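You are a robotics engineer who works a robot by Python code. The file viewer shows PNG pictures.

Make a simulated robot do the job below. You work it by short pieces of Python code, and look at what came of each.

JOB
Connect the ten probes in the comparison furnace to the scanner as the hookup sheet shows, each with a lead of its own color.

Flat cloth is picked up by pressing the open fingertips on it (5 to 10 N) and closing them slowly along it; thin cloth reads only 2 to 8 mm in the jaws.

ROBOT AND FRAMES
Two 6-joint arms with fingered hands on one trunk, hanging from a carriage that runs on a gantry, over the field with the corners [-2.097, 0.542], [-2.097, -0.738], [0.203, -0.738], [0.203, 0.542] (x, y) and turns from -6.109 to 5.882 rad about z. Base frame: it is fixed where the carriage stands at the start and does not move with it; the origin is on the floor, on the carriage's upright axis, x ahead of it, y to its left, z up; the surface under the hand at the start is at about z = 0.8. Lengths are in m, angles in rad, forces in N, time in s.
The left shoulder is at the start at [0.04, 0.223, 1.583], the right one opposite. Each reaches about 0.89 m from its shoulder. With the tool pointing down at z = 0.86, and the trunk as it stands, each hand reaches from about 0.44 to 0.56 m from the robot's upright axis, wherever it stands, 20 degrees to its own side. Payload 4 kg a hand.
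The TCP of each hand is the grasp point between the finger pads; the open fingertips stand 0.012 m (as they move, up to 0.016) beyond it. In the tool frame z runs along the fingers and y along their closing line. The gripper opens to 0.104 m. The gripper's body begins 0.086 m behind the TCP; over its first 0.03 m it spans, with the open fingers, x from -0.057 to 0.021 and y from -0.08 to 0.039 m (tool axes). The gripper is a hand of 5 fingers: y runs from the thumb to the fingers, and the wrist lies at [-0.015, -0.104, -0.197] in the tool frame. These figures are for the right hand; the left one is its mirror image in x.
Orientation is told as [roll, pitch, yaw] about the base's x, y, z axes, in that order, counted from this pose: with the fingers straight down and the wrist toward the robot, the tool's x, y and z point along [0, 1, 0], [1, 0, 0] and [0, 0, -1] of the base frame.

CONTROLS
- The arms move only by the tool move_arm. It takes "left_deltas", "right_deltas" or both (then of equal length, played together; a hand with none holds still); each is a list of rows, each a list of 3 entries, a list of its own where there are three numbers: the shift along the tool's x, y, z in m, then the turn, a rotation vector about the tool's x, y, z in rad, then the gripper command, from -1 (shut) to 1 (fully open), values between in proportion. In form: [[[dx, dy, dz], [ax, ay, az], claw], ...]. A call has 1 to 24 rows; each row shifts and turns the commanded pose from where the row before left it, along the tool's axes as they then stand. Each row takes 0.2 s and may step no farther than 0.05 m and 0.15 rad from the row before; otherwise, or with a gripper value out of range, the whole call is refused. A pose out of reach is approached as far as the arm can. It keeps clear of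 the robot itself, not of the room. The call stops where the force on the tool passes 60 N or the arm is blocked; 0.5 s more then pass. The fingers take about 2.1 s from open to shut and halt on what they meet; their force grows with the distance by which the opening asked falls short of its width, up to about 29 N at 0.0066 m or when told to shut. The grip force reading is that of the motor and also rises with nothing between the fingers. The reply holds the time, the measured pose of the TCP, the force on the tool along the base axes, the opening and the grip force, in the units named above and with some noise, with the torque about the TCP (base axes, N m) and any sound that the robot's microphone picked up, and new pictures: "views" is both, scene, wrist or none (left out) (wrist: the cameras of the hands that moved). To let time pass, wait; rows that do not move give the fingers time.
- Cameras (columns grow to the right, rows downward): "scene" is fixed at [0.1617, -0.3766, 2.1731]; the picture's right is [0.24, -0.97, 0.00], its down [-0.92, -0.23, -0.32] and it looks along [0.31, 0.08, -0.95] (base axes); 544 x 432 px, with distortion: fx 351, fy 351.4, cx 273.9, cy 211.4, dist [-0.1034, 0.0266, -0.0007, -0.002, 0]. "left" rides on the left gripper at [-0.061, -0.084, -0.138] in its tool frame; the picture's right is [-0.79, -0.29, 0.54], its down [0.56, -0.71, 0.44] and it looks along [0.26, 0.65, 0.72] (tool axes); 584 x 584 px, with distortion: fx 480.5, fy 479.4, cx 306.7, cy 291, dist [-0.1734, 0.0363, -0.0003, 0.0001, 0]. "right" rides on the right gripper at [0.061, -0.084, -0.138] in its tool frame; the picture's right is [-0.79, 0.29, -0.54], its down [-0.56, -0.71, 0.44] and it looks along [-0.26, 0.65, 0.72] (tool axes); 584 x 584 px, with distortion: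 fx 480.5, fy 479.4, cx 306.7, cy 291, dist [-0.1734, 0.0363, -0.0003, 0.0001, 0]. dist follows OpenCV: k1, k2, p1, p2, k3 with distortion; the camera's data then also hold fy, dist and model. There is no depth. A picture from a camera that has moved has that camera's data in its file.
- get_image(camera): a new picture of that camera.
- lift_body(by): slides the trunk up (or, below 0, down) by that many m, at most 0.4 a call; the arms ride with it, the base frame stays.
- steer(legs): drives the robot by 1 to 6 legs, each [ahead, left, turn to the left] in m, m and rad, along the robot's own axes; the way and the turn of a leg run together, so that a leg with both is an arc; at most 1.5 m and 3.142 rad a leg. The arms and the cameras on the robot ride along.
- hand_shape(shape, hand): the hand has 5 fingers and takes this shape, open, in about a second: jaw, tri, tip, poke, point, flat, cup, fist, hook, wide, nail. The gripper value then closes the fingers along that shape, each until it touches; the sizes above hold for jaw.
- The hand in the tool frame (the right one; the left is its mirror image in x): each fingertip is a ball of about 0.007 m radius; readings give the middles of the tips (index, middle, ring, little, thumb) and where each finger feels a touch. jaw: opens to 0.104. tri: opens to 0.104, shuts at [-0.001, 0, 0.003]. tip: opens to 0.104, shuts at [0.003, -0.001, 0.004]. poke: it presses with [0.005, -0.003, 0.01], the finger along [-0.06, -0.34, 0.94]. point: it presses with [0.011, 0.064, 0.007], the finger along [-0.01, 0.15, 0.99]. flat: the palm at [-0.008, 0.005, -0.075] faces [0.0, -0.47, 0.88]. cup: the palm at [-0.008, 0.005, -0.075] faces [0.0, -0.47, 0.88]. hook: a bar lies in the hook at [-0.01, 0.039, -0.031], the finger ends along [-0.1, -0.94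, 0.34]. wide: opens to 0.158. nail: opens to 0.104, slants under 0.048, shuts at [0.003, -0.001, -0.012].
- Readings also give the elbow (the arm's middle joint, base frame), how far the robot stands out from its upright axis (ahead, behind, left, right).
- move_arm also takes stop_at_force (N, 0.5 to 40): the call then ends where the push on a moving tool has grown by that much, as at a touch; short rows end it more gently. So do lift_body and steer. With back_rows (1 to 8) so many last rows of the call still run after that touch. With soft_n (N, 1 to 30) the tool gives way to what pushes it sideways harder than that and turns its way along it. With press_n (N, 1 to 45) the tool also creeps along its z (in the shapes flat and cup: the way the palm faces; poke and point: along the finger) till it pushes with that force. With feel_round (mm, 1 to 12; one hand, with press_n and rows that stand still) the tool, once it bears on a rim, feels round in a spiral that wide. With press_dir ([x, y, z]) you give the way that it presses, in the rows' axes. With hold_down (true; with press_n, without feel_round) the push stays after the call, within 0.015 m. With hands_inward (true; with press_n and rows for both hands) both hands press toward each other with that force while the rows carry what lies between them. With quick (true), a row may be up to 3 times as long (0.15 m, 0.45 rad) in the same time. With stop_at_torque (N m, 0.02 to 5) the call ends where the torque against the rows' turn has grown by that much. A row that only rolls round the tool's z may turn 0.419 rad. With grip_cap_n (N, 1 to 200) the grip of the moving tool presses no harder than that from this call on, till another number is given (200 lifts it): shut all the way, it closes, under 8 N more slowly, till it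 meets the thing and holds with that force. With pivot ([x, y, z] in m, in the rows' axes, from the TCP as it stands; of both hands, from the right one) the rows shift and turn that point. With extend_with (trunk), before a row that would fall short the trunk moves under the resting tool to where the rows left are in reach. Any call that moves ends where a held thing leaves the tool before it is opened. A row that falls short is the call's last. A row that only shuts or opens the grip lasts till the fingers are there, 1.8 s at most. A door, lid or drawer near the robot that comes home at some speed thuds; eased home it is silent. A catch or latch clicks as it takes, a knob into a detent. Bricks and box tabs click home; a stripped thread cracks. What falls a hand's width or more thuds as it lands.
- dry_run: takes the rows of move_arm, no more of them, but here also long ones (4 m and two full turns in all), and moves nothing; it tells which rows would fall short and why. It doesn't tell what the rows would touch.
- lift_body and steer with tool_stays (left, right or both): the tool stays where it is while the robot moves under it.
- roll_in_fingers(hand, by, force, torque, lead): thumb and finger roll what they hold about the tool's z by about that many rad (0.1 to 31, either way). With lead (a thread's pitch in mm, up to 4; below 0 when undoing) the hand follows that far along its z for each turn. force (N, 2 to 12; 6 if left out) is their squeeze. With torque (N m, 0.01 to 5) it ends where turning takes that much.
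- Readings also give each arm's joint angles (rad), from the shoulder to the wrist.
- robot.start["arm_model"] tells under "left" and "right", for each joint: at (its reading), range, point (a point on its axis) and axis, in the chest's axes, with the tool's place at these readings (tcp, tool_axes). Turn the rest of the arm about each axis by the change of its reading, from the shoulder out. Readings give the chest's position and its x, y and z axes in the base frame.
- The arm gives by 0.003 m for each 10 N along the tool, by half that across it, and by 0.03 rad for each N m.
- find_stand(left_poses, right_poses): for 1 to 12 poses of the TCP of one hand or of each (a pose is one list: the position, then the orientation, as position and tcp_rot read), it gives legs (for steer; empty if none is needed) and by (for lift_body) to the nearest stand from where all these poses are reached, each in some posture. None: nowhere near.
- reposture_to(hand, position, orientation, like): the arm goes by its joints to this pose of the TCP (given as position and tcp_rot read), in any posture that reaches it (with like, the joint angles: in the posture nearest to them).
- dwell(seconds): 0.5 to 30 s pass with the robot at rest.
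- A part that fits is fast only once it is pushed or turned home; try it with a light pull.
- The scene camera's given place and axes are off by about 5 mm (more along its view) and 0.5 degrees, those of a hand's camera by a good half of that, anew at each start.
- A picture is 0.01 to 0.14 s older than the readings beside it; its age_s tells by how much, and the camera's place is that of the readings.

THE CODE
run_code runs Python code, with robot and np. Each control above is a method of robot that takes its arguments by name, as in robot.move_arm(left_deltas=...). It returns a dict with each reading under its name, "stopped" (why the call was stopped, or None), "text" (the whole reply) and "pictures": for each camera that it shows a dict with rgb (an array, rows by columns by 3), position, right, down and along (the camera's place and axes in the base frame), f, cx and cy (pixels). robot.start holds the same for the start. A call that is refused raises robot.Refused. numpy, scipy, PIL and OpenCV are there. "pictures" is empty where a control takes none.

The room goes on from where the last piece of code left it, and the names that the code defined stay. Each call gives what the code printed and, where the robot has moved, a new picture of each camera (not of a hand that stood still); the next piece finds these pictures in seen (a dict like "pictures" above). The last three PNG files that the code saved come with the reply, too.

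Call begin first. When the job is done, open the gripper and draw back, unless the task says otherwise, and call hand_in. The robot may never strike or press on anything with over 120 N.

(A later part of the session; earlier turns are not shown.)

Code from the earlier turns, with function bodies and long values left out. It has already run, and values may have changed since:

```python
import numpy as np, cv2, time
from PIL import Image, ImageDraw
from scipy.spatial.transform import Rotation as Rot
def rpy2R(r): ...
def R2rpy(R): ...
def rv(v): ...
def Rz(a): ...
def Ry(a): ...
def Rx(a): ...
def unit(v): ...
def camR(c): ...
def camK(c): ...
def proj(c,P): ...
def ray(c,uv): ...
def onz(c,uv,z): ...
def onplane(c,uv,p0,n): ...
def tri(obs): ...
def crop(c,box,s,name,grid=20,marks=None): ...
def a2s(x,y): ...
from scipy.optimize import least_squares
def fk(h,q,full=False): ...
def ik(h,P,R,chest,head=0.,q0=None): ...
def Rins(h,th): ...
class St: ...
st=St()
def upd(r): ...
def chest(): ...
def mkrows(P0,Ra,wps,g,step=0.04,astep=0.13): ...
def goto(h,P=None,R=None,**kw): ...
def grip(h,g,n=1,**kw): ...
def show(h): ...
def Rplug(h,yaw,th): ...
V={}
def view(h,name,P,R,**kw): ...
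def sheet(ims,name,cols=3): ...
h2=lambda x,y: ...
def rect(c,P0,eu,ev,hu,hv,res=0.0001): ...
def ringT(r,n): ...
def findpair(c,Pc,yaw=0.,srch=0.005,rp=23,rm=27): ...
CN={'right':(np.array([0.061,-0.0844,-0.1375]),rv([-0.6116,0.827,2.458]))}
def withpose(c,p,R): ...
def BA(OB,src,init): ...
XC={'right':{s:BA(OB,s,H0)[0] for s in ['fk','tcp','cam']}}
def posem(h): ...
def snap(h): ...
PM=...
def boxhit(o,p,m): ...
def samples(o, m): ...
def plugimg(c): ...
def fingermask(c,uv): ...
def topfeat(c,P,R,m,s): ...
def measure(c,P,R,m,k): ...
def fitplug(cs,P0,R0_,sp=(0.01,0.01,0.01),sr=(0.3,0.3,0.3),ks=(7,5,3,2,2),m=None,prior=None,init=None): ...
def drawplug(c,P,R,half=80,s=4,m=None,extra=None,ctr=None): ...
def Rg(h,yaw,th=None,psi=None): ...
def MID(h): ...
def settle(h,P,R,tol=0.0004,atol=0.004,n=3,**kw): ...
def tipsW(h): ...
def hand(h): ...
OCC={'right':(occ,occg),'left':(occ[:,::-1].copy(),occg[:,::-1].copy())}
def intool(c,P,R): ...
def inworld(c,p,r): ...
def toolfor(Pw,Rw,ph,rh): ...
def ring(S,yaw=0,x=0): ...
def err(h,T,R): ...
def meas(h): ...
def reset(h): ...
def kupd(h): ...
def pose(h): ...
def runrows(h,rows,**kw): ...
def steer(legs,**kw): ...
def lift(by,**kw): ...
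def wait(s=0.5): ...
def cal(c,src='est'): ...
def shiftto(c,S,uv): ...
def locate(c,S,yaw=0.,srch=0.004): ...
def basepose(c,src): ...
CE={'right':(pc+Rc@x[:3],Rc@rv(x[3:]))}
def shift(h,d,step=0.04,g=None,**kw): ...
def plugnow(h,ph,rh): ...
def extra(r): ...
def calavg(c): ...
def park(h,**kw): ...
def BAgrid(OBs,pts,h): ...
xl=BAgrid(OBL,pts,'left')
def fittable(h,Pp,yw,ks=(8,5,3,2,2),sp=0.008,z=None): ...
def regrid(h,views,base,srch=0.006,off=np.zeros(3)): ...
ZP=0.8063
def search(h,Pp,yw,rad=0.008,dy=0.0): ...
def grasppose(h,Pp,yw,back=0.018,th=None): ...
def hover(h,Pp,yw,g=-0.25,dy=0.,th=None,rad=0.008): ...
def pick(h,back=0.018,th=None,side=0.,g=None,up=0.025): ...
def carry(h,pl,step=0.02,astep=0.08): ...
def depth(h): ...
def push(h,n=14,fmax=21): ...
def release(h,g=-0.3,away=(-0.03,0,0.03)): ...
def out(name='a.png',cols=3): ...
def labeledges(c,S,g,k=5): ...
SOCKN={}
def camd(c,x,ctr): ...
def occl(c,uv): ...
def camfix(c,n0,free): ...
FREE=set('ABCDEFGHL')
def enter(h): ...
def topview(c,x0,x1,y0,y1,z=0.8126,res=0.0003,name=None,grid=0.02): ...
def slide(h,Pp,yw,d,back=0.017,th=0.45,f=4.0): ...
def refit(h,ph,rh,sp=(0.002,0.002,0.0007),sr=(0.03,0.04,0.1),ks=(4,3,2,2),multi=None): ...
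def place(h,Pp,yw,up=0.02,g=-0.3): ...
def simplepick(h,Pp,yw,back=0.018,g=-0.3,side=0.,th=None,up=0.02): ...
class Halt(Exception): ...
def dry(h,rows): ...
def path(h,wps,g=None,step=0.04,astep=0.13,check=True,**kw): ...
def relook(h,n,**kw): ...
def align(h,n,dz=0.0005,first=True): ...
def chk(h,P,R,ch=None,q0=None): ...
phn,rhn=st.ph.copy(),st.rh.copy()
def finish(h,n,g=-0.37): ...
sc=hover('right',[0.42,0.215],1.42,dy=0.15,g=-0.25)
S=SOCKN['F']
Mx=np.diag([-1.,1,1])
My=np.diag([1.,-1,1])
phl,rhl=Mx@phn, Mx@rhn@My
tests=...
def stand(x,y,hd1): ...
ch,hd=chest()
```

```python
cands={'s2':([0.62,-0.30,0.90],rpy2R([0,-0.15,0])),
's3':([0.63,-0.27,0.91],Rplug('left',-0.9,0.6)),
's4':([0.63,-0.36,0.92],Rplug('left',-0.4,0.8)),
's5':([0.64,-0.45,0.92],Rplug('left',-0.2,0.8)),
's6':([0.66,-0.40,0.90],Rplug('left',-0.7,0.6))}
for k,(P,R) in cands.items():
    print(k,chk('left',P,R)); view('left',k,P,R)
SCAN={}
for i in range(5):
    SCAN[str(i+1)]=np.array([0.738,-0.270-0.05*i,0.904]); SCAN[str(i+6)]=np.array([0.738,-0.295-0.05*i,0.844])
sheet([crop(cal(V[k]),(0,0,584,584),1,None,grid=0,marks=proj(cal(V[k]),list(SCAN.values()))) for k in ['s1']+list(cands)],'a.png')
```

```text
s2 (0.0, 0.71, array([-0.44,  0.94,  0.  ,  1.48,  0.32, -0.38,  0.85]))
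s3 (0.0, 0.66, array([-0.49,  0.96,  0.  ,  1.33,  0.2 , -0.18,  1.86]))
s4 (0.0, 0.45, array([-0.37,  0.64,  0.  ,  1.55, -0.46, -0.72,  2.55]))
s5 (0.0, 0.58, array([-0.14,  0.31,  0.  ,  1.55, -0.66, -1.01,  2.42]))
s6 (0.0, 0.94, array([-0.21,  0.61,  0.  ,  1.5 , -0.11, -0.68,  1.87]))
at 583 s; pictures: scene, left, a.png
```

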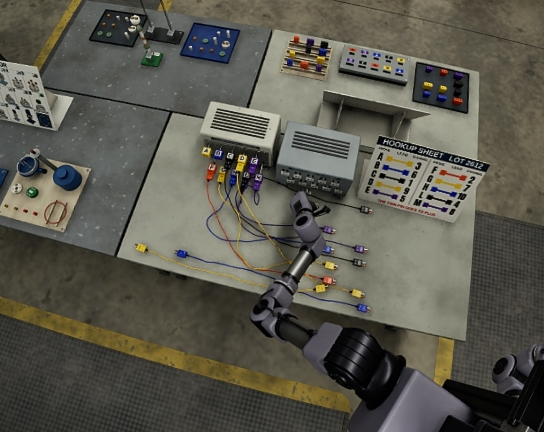

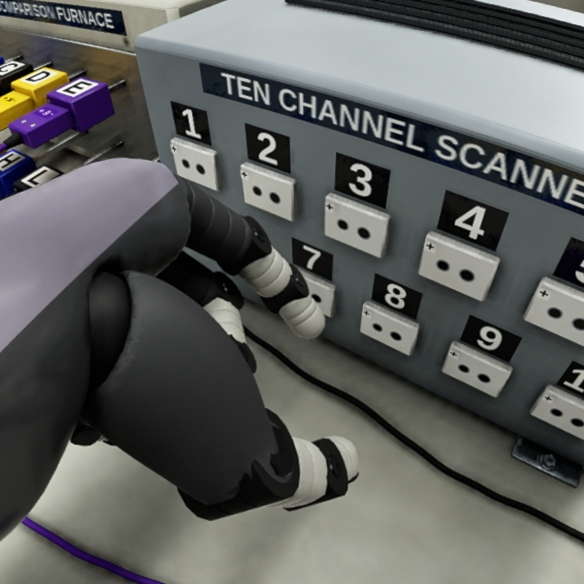

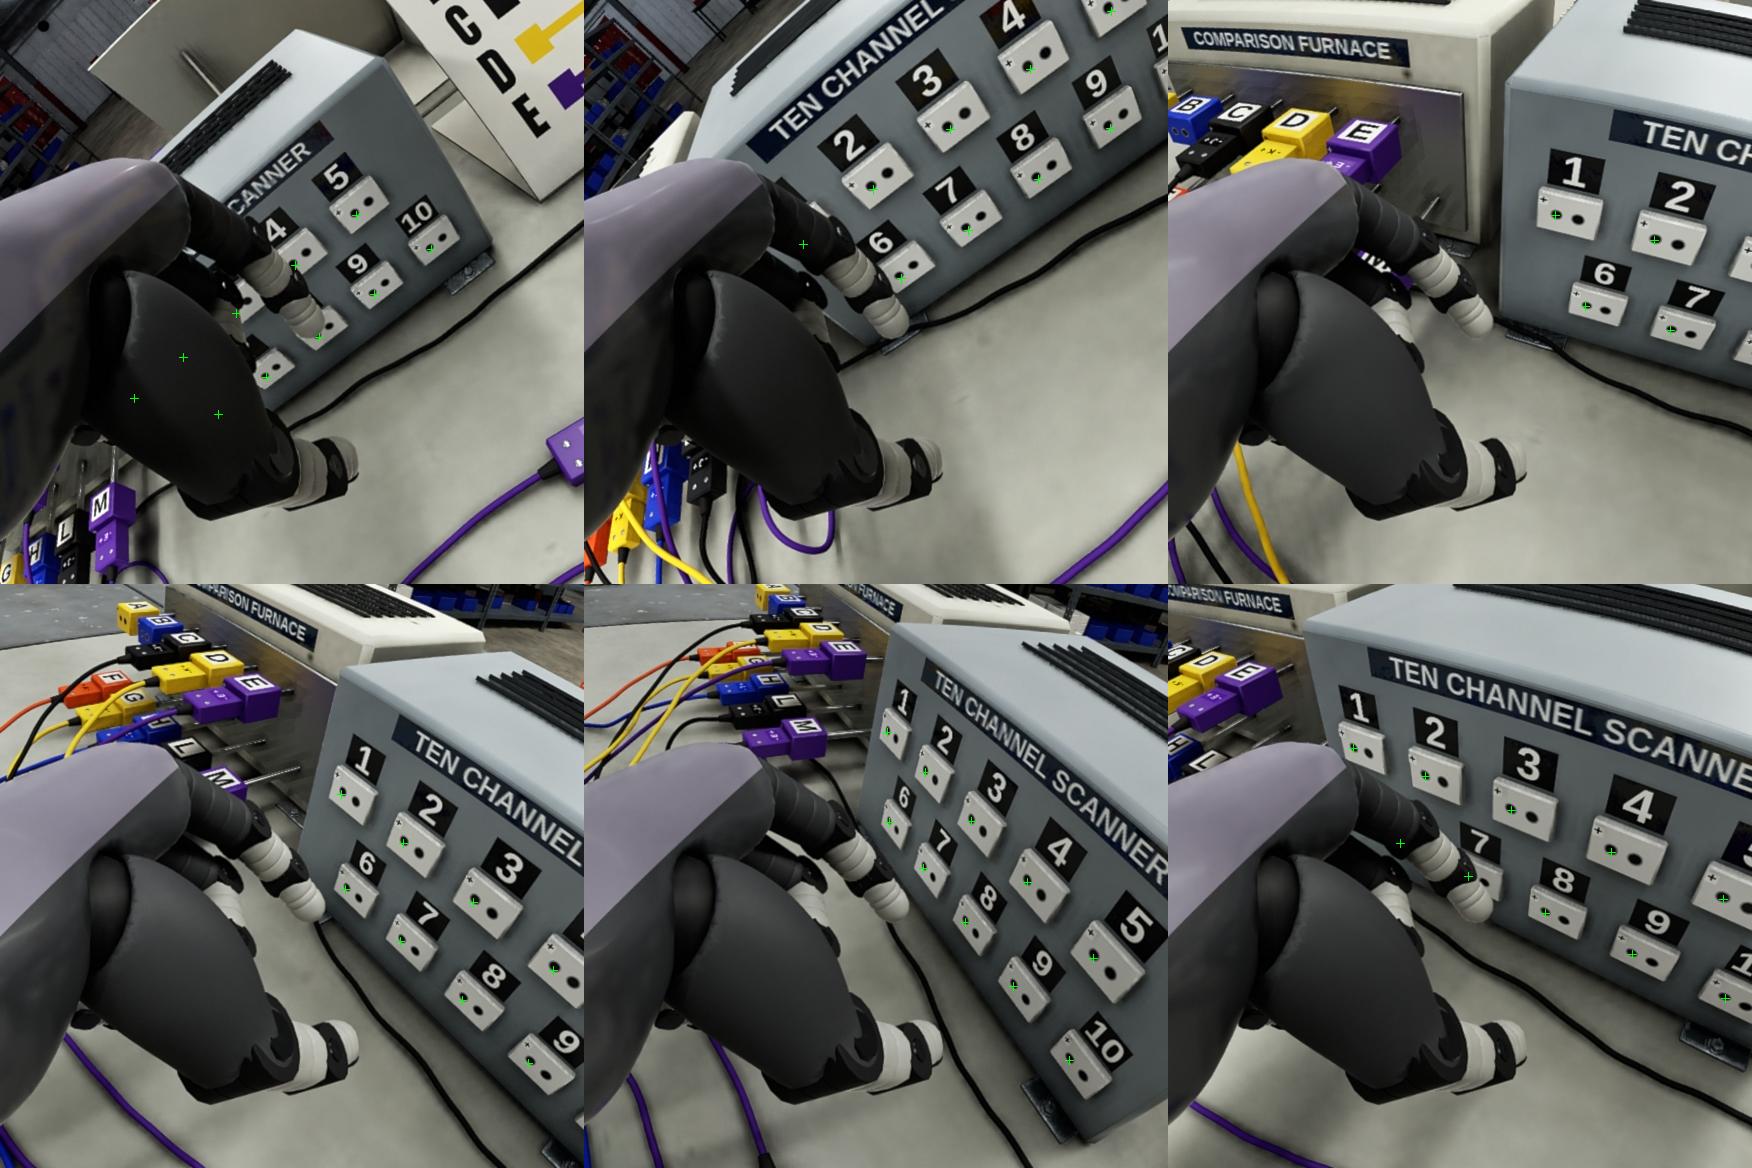

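```python
for k in SCAN: SCAN[k]=SCAN[k]+[0,-0.005,0]
viss={'s1':[5,9,10],'s2':[2,3,4,7,8,9],'s3':[1,2,6,7],'s4':[1,2,3,6,7,8,9],'s5':[2,3,4,5,7,8,9,10],'s6':[1,2,3,4,8,9]}
OBS=[]; ims=[]
for v,ns in viss.items():
    for n in ns:
        n=str(n); o,im=findpair(cal(V[v]),SCAN[n],srch=0.004)
        I=Image.fromarray(im); dd=ImageDraw.Draw(I)
        for (uv,s,(x_,y_)),sg in zip(o,'+-'):
            OBS.append((v,n+sg,uv,s)); dd.ellipse([x_-24,y_-24,x_+24,y_+24],outline=(0,255,0))
        dd.text((2,2),v+' '+n+' %.1f %.1f'%(o[0][1],o[1][1]),fill=(255,0,0)); ims.append(I.resize((160,100)))
sheet(ims,'a.png',9)
ptsS={n+s:SCAN[n]+[0,y,0] for n in SCAN for s,y in (('+',.00556),('-',-.00556))}
x2,Hs=BA(OBS,'avg',ptsS)
for n in SCAN: print(n,(Hs[n+'+']+Hs[n+'-'])/2,Hs[n+'+']-Hs[n+'-'])
x3=BAgrid(OBS,ptsS,'left'); print(xl)
```

```text
avg rms 0.42566151230860344 [ 0.0046 -0.0001 -0.0005 -0.0037 -0.0089  0.0046] [0.0005 0.0004 0.0007 0.0016 0.0018 0.001 ]
1 [ 0.7393 -0.2751  0.9054] [-0.0001  0.011   0.0002]
6 [ 0.7405 -0.2997  0.8436] [ 0.0002  0.0113 -0.0002]
2 [ 0.7388 -0.3254  0.9058] [ 0.      0.0111 -0.    ]
7 [ 0.7389 -0.3502  0.8456] [-0.      0.0111  0.0001]
3 [ 0.738  -0.3759  0.9065] [ 0.      0.011  -0.0001]
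8 [ 0.7379 -0.4006  0.8467] [-0.0001  0.011   0.    ]
4 [ 0.7382 -0.4255  0.9063] [ 0.     0.011 -0.   ]
9 [ 0.738  -0.4504  0.8466] [-0.     0.011  0.   ]
5 [ 0.7372 -0.4757  0.9076] [-0.0003  0.011   0.0002]
10 [ 0.7377 -0.5003  0.8474] [-0.0001  0.0111  0.0001]
rms 0.6220522215793894 [ 0.0038  0.0003 -0.0009 -0.0025 -0.0057  0.0041  0.0004 -0.0007  0.0021  0.0003]
[ 0.0025  0.0007  0.0006 -0.0018 -0.002   0.0026 -0.0005  0.0022  0.0001  0.0019]
at 583 s; pictures: a.png
```

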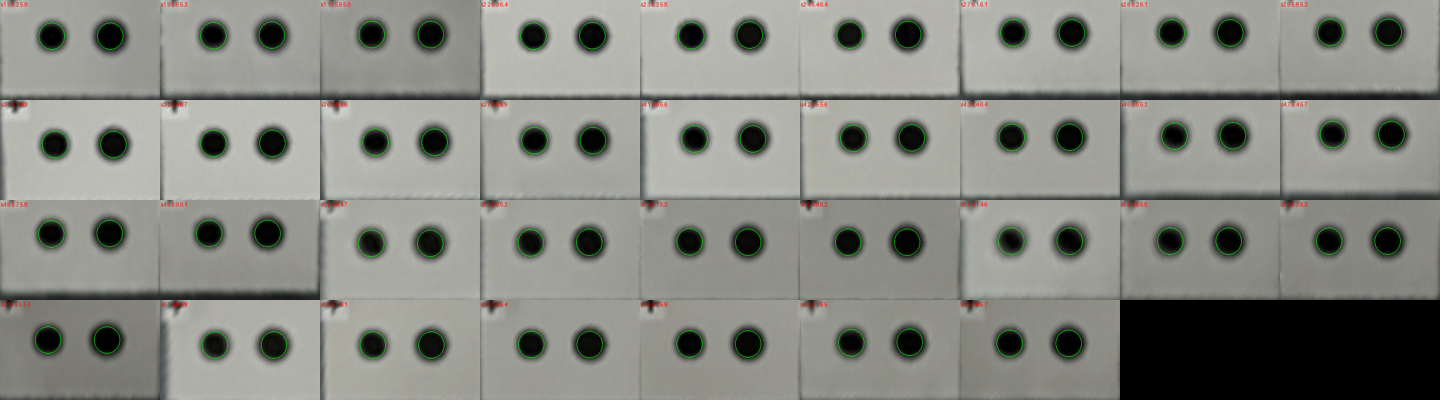

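```python
xm=(xl[:6]+x3[:6])/2; pc,Rc=CN['left']; CE['left']=(pc+Rc@xm[:3],Rc@rv(xm[3:6])); XC['left']={'avg':xm}
def calavg(c):
    p,R=basepose(c,'avg'); x=XC[c['h']]['avg']; return withpose(c,p+R@x[:3],R@rv(x[3:6]))
x0=np.zeros(4); c0=np.mean(list(SCAN.values()),0)
s=least_squares(lambda x: np.concatenate([proj(calavg(V[v]),c0+Rz(x[3])@(ptsS[k]-c0)+x[:3])-uv for v,k,uv,_ in OBS]),x0,x_scale=1e-3); print(s.x,np.sqrt(np.mean(s.fun**2)))
SCAN={k:v+s.x[:3] for k,v in SCAN.items()}; print(SCAN['1'],SCAN['10'])
FREE|=set(SCAN)
src=open('lib8.py').read(); a=src.index('def camfix'); b=src.index('FREE=set')
exec(src[a:b].replace("if sc>0.6:","if sc>(0.6 if grid is SOCKN else 1.3):"))
Sc=snap('scene')
for k,p in {'blu2':(970,752),'yel2':(947,694),'yel3':(801,675),'red':(830,640),'yel1':(843,582),'blk2':(950,570),'blu1':(826,517),'pur2':(958,516),'pur1':(832,439),'blk1':(980,359)}.items(): print(k,onz(Sc,a2s(*p),0.8127))
for z in (ZP,0.88): print(chk('left',*toolfor([0.317,-0.70,z],Rz(-1.65),phl,rhl)))
```

```text
[ 0.0006 -0.0004  0.0017  0.0006] 0.6109838789152205
[ 0.7386 -0.2754  0.9057] [ 0.7386 -0.5004  0.8457]
blu2 [ 0.318  -0.6833  0.8127]
yel2 [ 0.3667 -0.652   0.8127]
yel3 [ 0.352  -0.5112  0.8127]
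red [ 0.3914 -0.5317  0.8127]
yel1 [ 0.4499 -0.533   0.8127]
blk2 [ 0.4862 -0.6339  0.8127]
blu1 [ 0.5097 -0.504   0.8127]
pur2 [ 0.5417 -0.6325  0.8127]
pur1 [ 0.5901 -0.4942  0.8127]
blk1 [ 0.7109 -0.6276  0.8127]
(0.0, 0.2, array([-0.7 , -0.2 ,  0.  ,  1.94,  0.18, -0.49,  0.42]))
(0.0, 0.12, array([-0.78, -0.28,  0.  ,  2.21,  0.15, -0.7 ,  0.39]))
at 583 s; pictures: none, as the robot has not moved
```

```python
goto('left',[0.55,-0.5,0.95],Rg('left',-1.0))
stand(-0.01,-0.733,-0.5)
goto('left',[0.42,-0.65,0.90],Rg('left',-1.55))
sc=hover('left',[0.316,-0.699],-1.62,dy=0.15)
c=cal(snap('left')); st.ims.append(crop(c,(0,0,584,584),600/584,None)); show('left')
out()
```

```text
stand [-0.0103 -0.7325  1.4006] -0.497 []
 search [ 0.3114 -0.6965  0.8063] -1.622 score 91 inl 0.97 2
left P [0.3061, -0.6639, 0.8439] rot [-0.591, 0.107, 0.108] F [0.5, 0.2, 0.4] w 0.0379 gf 0.1 q [-0.777, -0.096, 0.0, 2.07, 0.122, -0.541, 0.663] chest [-0.0103, -0.7324, 1.4006]
at 590 s; pictures: scene, right, left, a.png
```

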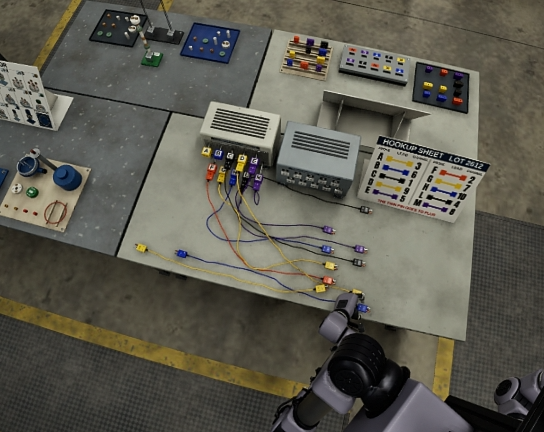

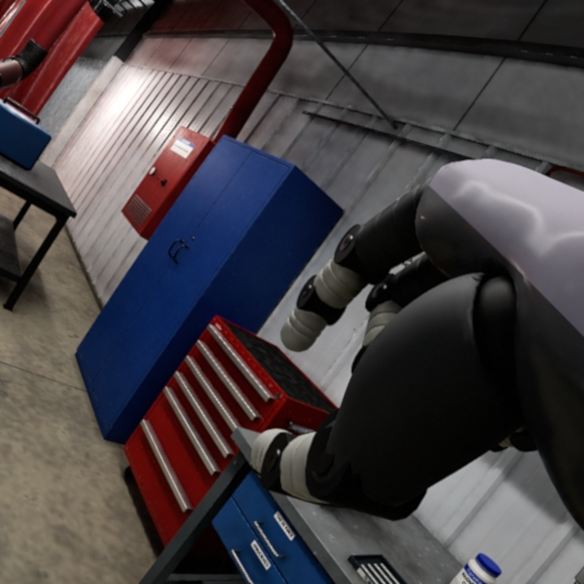

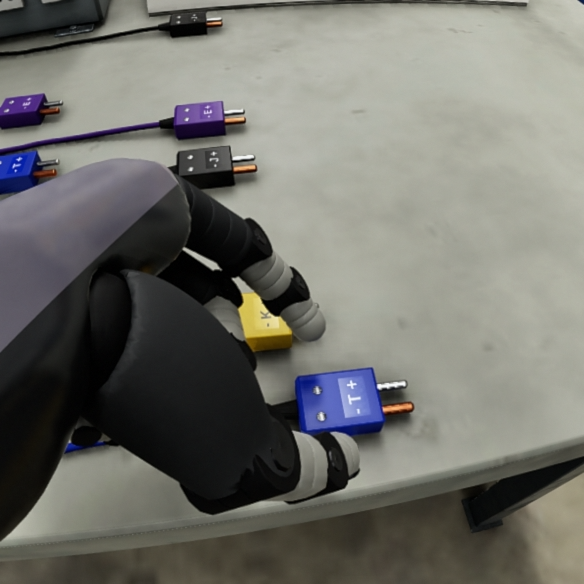

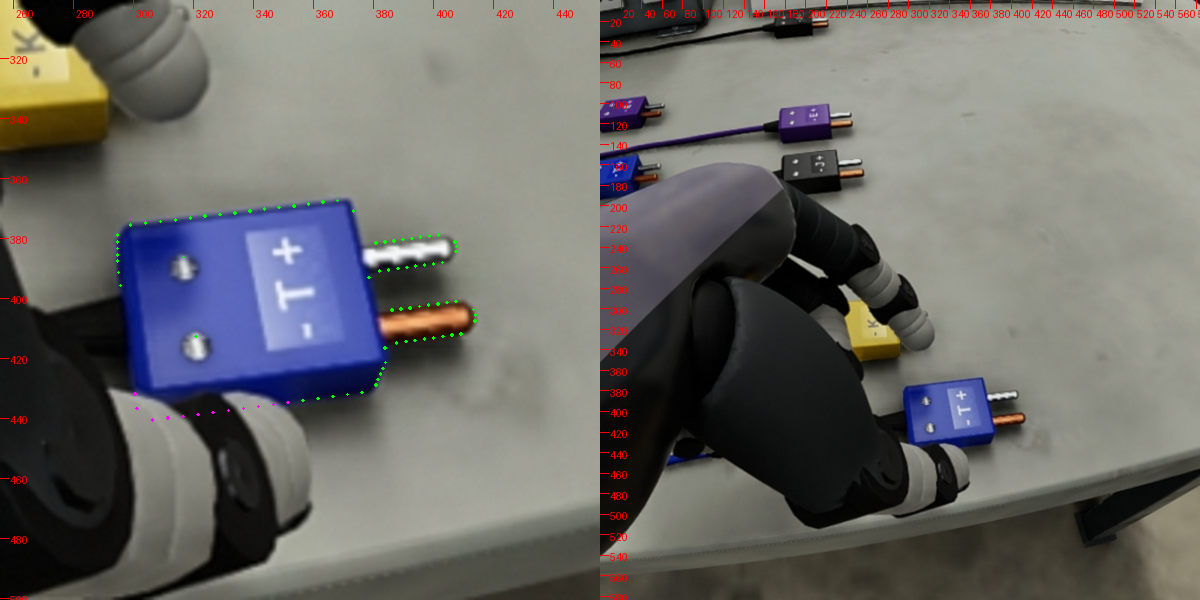

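```python
src=open('lib7.py').read(); a=src.index('def pick'); b=src.index('def carry')
s_=src[a:b].replace("tz.min()>0.8112","tz.min()>0.8125").replace("P2,R2,info=fitplug([c],Pp,Rz(yw),sp=(0.003,0.003,0.0002),sr=(0.003,0.003,0.05),ks=(4,3,2,2))",
"""zt=0.5*(ZP+pose(h)[0][2]-0.0037); print(' tcp z',round(pose(h)[0][2],4),'free z',fitplug([c],Pp,Rz(yw),sp=(0.003,0.003,0.003),sr=(0.003,0.003,0.05),ks=(4,3,2,2))[0][2].round(4))
    Pp=shiftto(c,Pp,proj(c,Pp)); Pp=onz(c,proj(c,Pp),zt)
    P2,R2,info=fitplug([c],Pp,Rz(yw),sp=(0.003,0.003,0.0002),sr=(0.003,0.003,0.05),ks=(4,3,2,2))""")
exec(s_)
print(pick('left',back=0.019,up=0.03), Rg('left',0)@st.ph, Rg('right',0)@phn)
out()
```

```text
table fit [ 0.3115 -0.6961  0.8063] [ 0.     0.001 -1.619] inl 0.99 70 2
STOPPED: stopped in row 7 (left hand): the force on the tool changed by as much as was asked; the commanded pose now lies on the row's line, as far along as the tool got
 tips z [0.8093 0.8109] [[-0.0034, 0.0273, 0.0116], None, None, None, None]
 tcp z 0.8108 free z 0.807
 inhand d [-1.2 -0.1  0.1] [ 0.5  0.6 -2.8] inl 0.92 63
w 0.0231 gf 12.7 tips [[-0.0076, 0.0168, 0.0036], [0.0006, -0.0173, 0.0025]] touch [[-0.0056, 0.0133, 0.004], None, None, None, [-0.0009, -0.0123, 0.0016]] F [-0.1, 0.6, -0.6]
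 inhand d [0.2 0.3 0.1] [ 0.3 -0.1  0.5] inl 1.00 65
True [ 0.0244  0.0007 -0.0038] [ 0.0229  0.0004 -0.0035]
at 599 s; pictures: scene, left, a.png
```

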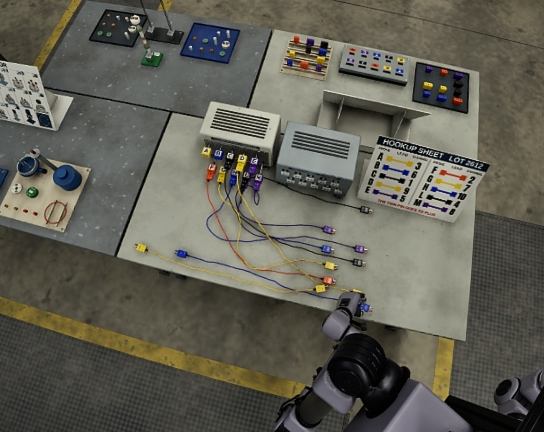

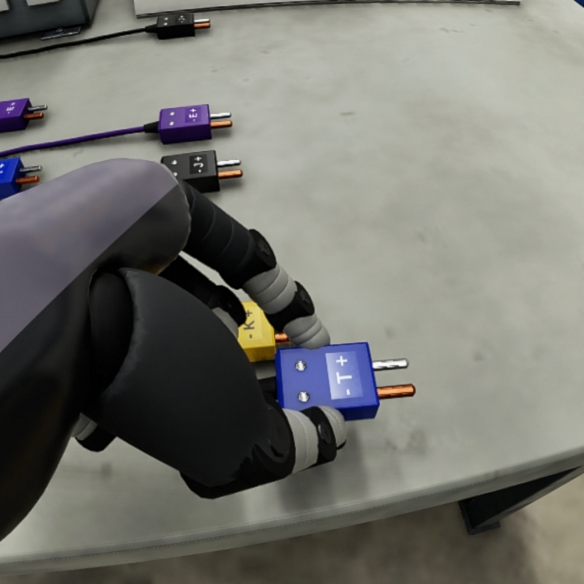

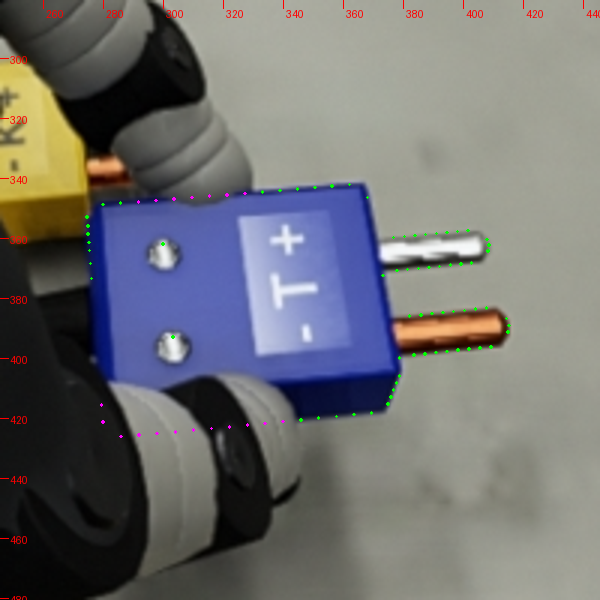

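```python
src=open('lib5.py').read()
src=src.replace("(('s',(m['sx'],m['sy'],m['sz'])),('s',(m['sx'],-m['sy'],m['sz'])))","(('s',(m['sx'],m['sy']+so(c,P,R),m['sz'])),('s',(m['sx'],-m['sy']+so(c,P,R),m['sz'])))").replace("np.array([m['sx'],y,m['sz']]) for y in","np.array([m['sx'],y+so(c,P,R),m['sz']]) for y in")
keep=dict(PM); exec(src); PM=keep
def so(c,P,R): return -0.0013 if (R.T@(c['position']-P))[1]<0 else 0.
c,P,Rp=refit('left',st.ph,st.rh,sp=(0.001,0.001,0.0003),sr=(0.015,0.03,0.05)); st.ims=[drawplug(c,P,Rp,half=100,s=3)]
carry('left',[([0.34,-0.66,0.90],-1.5),([0.44,-0.55,0.95],-1.0),([0.53,-0.42,0.94],-0.5)]); print(wait()['left_mean force'])
out()
crop(snap('scene'),(120,150,400,330),5,'c.png')
```

```text
inhand d [-0.  -0.   0.1] [ 0.1 -0.1 -0.1] inl 0.98 65
[-0.55, -0.53, -0.12]
at 604 s; pictures: scene, left, a.png, c.png
```

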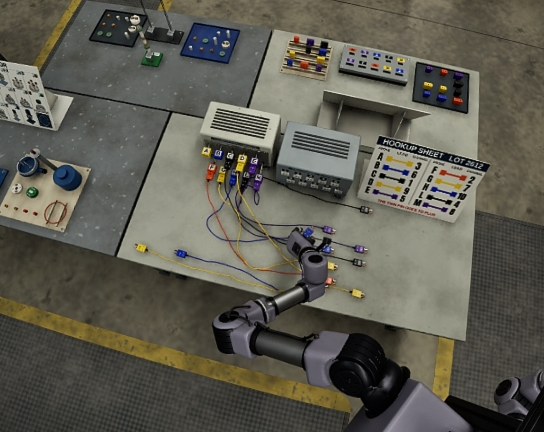

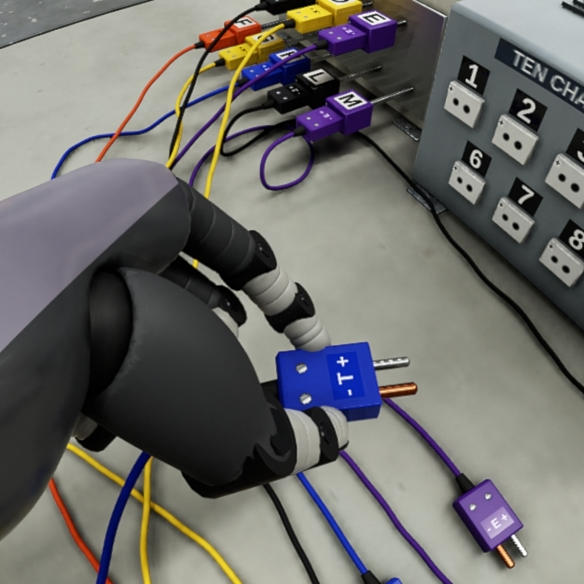

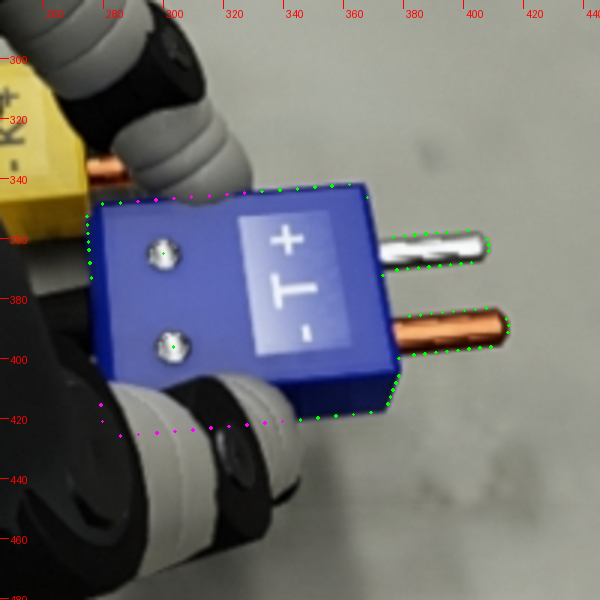

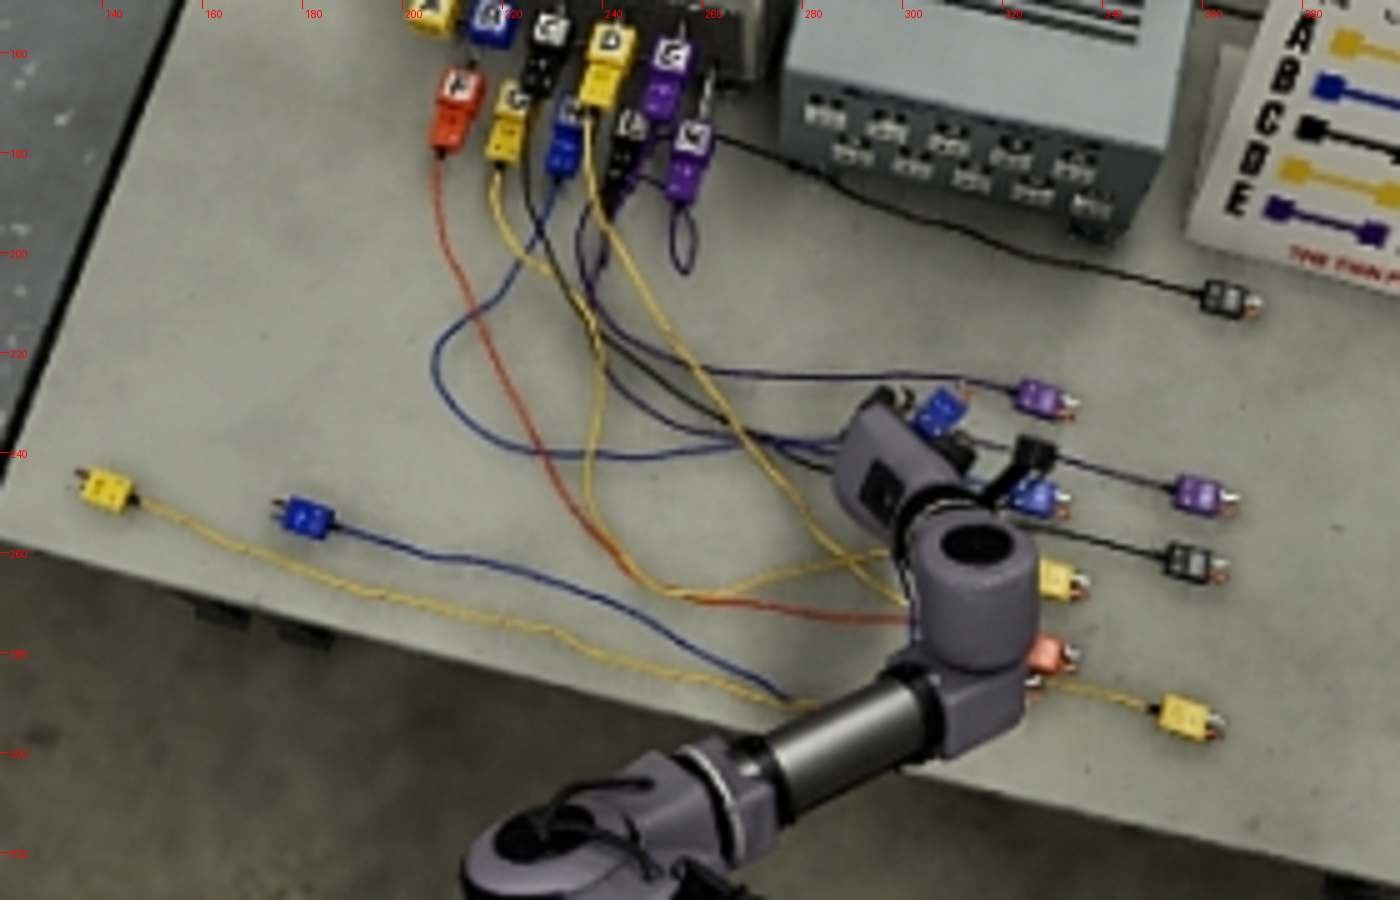

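```python
S=SCAN['6']
carry('left',[([0.62,-0.34,0.90],-0.2),(S+[-0.06,0,0.02],0)]); print(wait()['left_mean force'])
align('left','6')
print(enter('left'))
out()
crop(snap('scene'),(120,150,400,330),5,'c.png')
```

```text
[0.4, -0.1, -0.25]
 inhand [1.  0.5 0. ] [ 0.  -0.3  3.6] inl 0.94 51 camfix [-0.3 -0.6  1.4] [ 0.   0.  -0.1] labels 0 holes 8 med 0.08
 inhand [ 0.1 -0.7  0.2] [ 0.1 -0.1  0.8] inl 0.88 49 camfix [-0.3 -0.6  1.1] [ 0.1 -0.1  0.1] labels 0 holes 8 med 0.07
   tip to hole [8.  1.5 0.1] [ 0.1  0.2 -2.8]
 inhand [ 0.1 -0.6  0. ] [ 0.  -0.   0.9] inl 0.78 46 camfix [ 0.2 -0.6  1.3] [ 0.2 -0.   0.1] labels 0 holes 8 med 0.07
   tip to hole [ 7.2 -0.  -0.6] [-0.   0.2 -2.7]
 inhand d [-0.2  0.3  0. ] [ 0.3  0.3 -0. ] inl 0.81 57
 entered [-9.4  0.5  1. ] [-1.49, 0.16, -0.25] seen [-9.6  0.8  1. ]
True
at 614 s; pictures: scene, left, a.png, c.png
```

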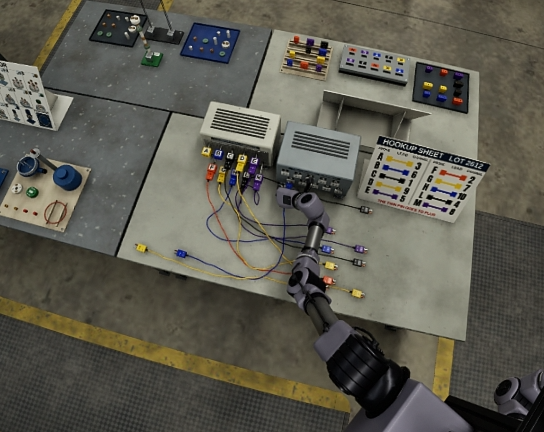

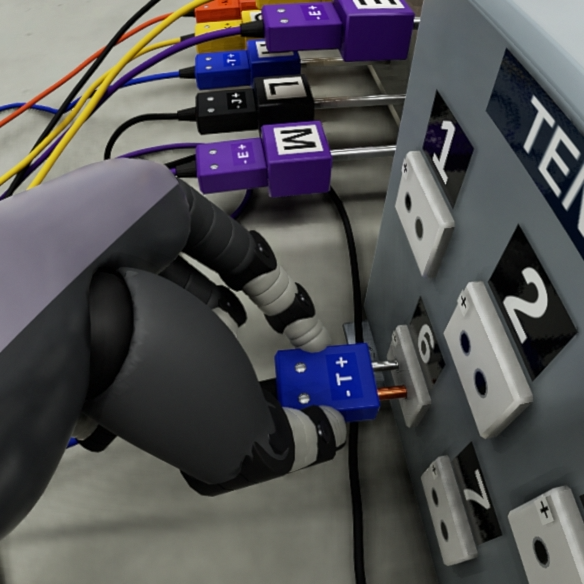

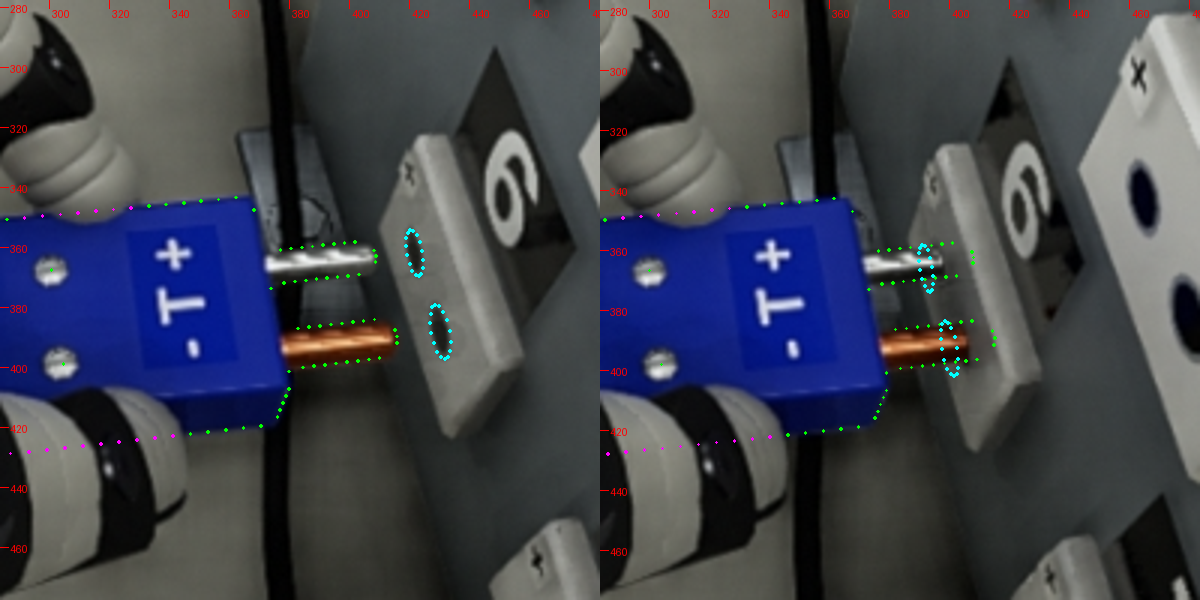

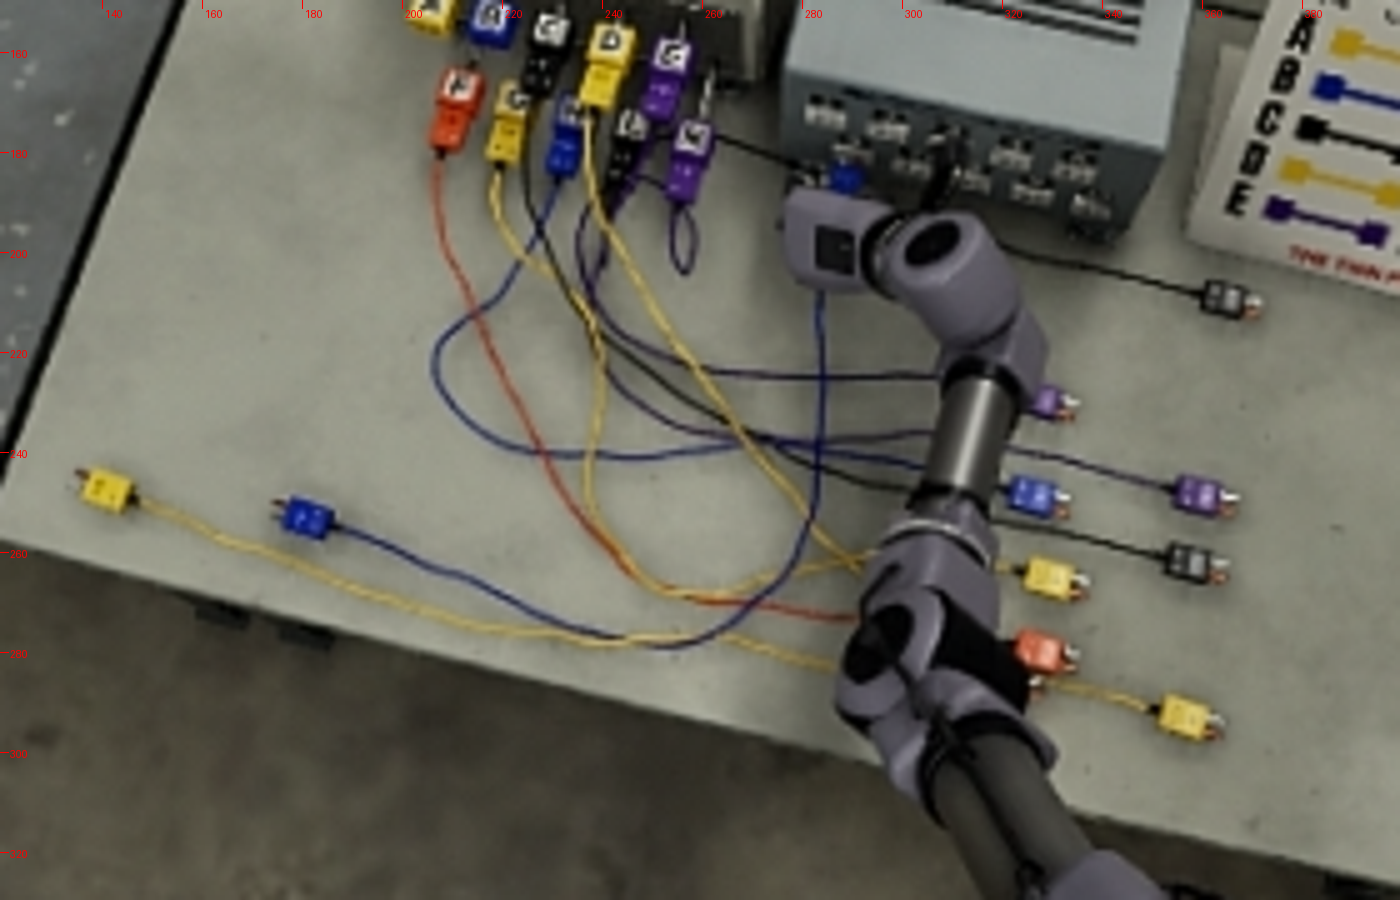

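```python
if finish('left','6'):
    goto('left',[0.6,-0.38,0.95],Rg('left',-0.5))
    stand(0.04,-0.733,-0.33)
    goto('left',[0.5,-0.5,0.91],Rg('left',-1.4))
    sc=hover('left',[0.446,-0.548],-1.6,dy=0.15,g=-0.3)
    c=cal(snap('left')); st.ims.append(crop(c,(0,0,584,584),600/584,None))
out(cols=2)
```

```text
[-8.3  1.4  1.4] [-2.69, 0.35, -0.38] 29.4 
   [-7.1  0.6  0.7] [-5.22, 1.05, 0.99] 28.4 
   [-5.1 -0.7  1.5] [-5.58, -0.11, 0.16] 28.7 
   [-4.8  0.3  0.6] [-8.43, -1.17, 2.0] 29.2 
   [-5.   0.3  0.3] [-13.5, -1.39, 3.45] 28.7 
   [-3.9 -0.   1.2] [-14.09, -1.47, 2.59] 28.7 
   [-3.3  0.1  1.2] [-15.75, -2.39, 2.73] 28.9 
   [-0.5 -0.   1.9] [-14.23, -0.84, 2.81] 29.1 
   [ 0.5 -0.4  2. ] [-17.6, -1.07, 3.12] 28.7 
   [ 1.9 -0.4  2.6] [-16.17, -0.04, 1.83] 28.7 
   [ 2.5 -0.1  3.2] [-19.21, -2.0, 3.05] 29.5 
   [5.1 0.2 3.8] [-21.38, -1.71, 5.0] 28.9 
Traceback (most recent call last):
  File "code68", line 8, in <module>
    out(cols=2)
    ~~~^^^^^^^^
  File "code9", line 15, in sheet
    w,h=ims[0].size; rows=(len(ims)+cols-1)//cols
        ~~~^^^
IndexError: list index out of range
at 628 s; pictures: scene, left
```

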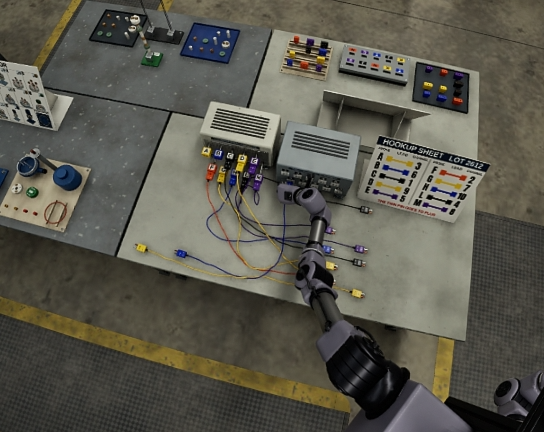

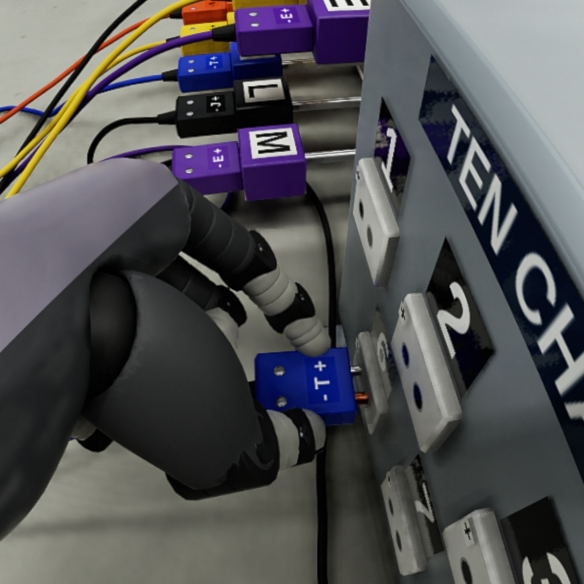

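```python
def out(name='a.png',cols=3):
    if st.ims: sheet(st.ims,name,min(cols,len(st.ims)))
    st.ims=[]
hand('left'); print(st.r['left_ft_torque'])
st.ims=[crop(snap('left'),(230,300,430,500),4,None)]
for i in range(8):
    f=np.array(st.r.get('left_mean force',st.r['left_ft_force'])); lat=np.clip(f[1:]*0.00025,-0.0007,0.0007)*(np.abs(f[1:])>0.8)
    shift('left',[-0.003 if f[0]<-5 else -0.0015,lat[0],lat[1]]); f=wait()['left_mean force']; print(f,depth('left'))
    if f[0]>-1.5: break
st.ims.append(crop(snap('left'),(230,300,430,500),4,None)); hand('left'); out()
```

```text
w 0.019 gf 28.9 tips [[-0.0076, 0.0155, 0.003], [0.0073, -0.0148, 0.0011]] touch [[-0.0056, 0.0127, 0.0039], None, None, None, [0.0061, -0.0105, 0.0013]] F [-20.8, -1.7, 4.9]
[-0.18, 0.05, 0.31]
[-15.73, 1.11, -0.06] [ 0.0046 -0.0006  0.004 ]
[-10.19, 1.83, -3.4] [ 0.0032 -0.0012  0.0033]
[-5.19, 1.52, -4.65] [ 0.0024 -0.0006  0.0037]
[-0.13, 1.54, -7.82] [ 0.0024 -0.0009  0.0041]
w 0.0182 gf 28.9 tips [[-0.0069, 0.0174, 0.0041], [0.0071, -0.0144, 0.0008]] touch [[-0.0049, 0.0133, 0.0039], None, None, None, [0.0047, -0.0106, 0.0011]] F [0.1, 1.5, -9.1]
at 633 s; pictures: scene, a.png
```

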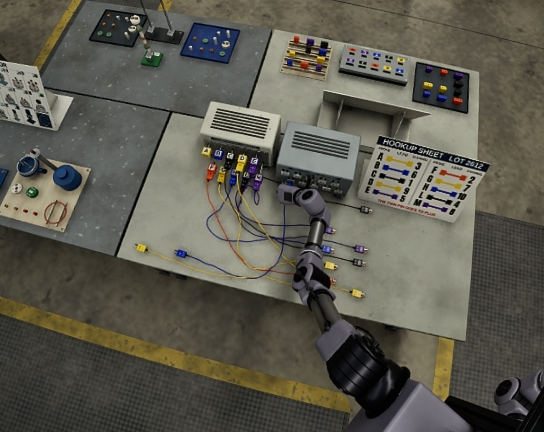

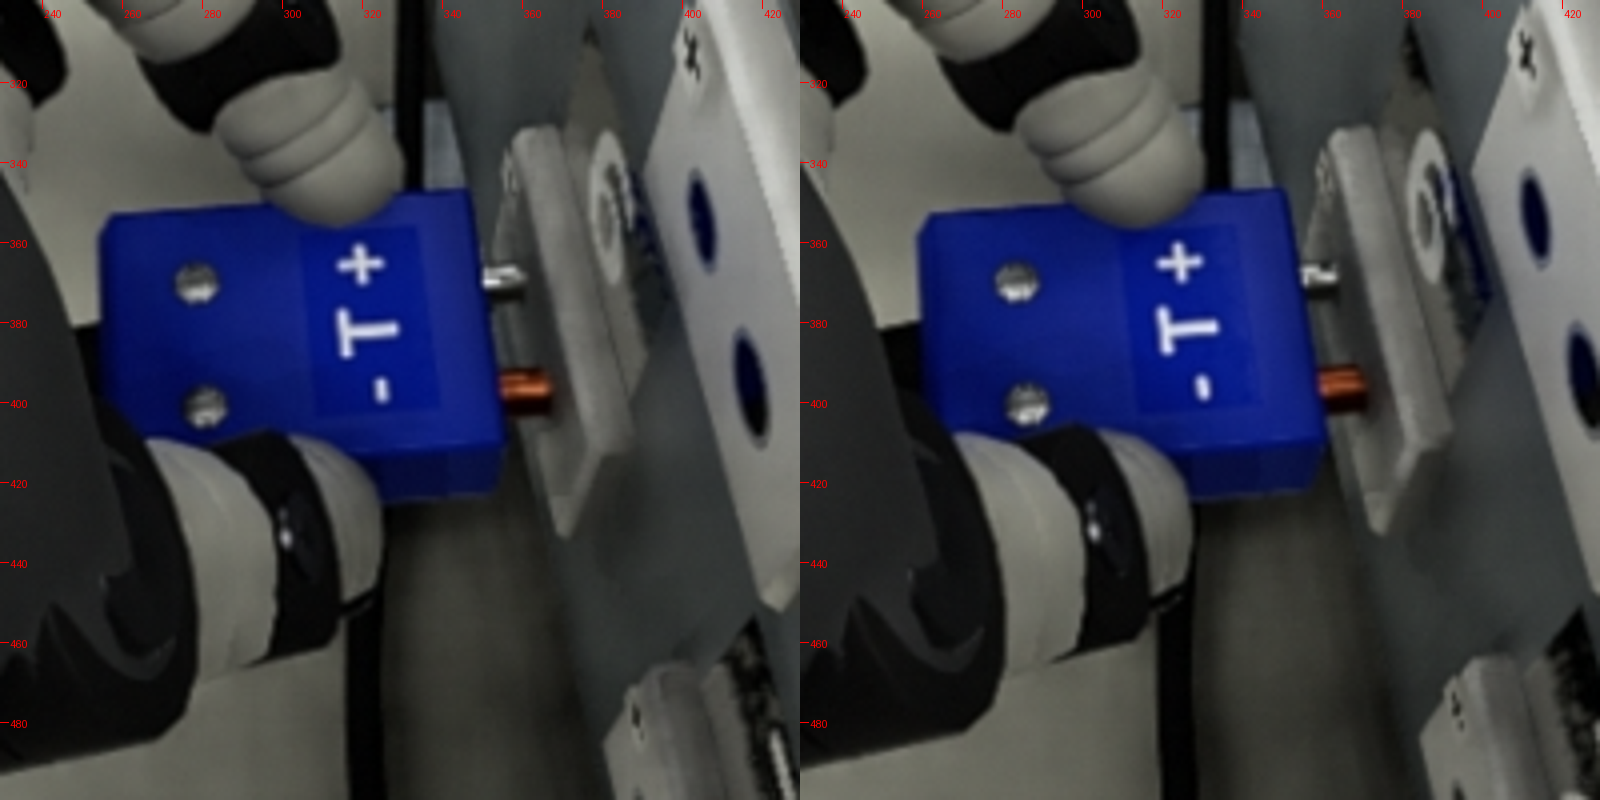

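```python
def relax(h,n=5,tol=1.2):
    for i in range(n):
        f=np.array(wait()[h+'_mean force'])
        if np.abs(f).max()<tol: break
        shift(h,np.clip(f*0.00035,-0.002,0.002))
    print(' relaxed',f)
relax('left')
grip('left',-0.35,2); hand('left')
wait(); c=cal(snap('left')); c['occ']=OCC['left'][0]
x,ctr=camfix(c,'6',FREE-{'6'}); Sv=ctr-rv(x[3:]).T@x[:3]
P,Rp,info=fitplug([c],Sv+[-0.004,0,0],np.eye(3),sp=(0.003,0.001,0.0004),sr=(0.02,0.02,0.05),ks=(5,3,2,2))
print(Sv-SCAN['6'],P-Sv,np.degrees(Rot.from_matrix(Rp).as_rotvec()),info['inl'])
st.ims=[drawplug(c,P,Rp,half=100,s=4)]
TB=0.7; PB=0.35
R=Rg('left',0,TB,PB); mid=np.array([-0.0032,-0.0005,0.004])
Tb=P+[-0.0345-0.013,0,0.0003]-R@mid
shift('left',[-0.02,0,0.004],step=0.005,stop_at_force=3)
goto('left',Tb,R,step=0.005,stop_at_force=3); wait()
st.ims.append(crop(snap('left'),(230,300,430,500),4,None)); hand('left'); print(tipsW('left')[[0,4]]-P); out()
```

```text
relaxed [ 0.11 -0.62  0.16]
w 0.0318 gf 0.2 tips [[-0.0077, 0.0228, 0.0041], [0.0003, -0.025, 0.0036]] touch None F [-0.3, 1.0, 0.3]
 camfix [-0.1 -0.4  1. ] [ 0.4  0.1 -0.5] labels 0 holes 6 med 0.06
[ 0.0001  0.0004 -0.001 ] [-0.0045  0.0005  0.0002] [ 0.1542  0.0197 -2.4986] 0.926829268292683
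w 0.0316 gf 0.1 tips [[-0.0077, 0.0228, 0.0041], [0.0003, -0.025, 0.0036]] touch None F [0.3, -0.9, 0.6]
[[-0.0502  0.0237 -0.0021]
 [-0.0439 -0.0239  0.004 ]]
at 642 s; pictures: scene, left, a.png
```

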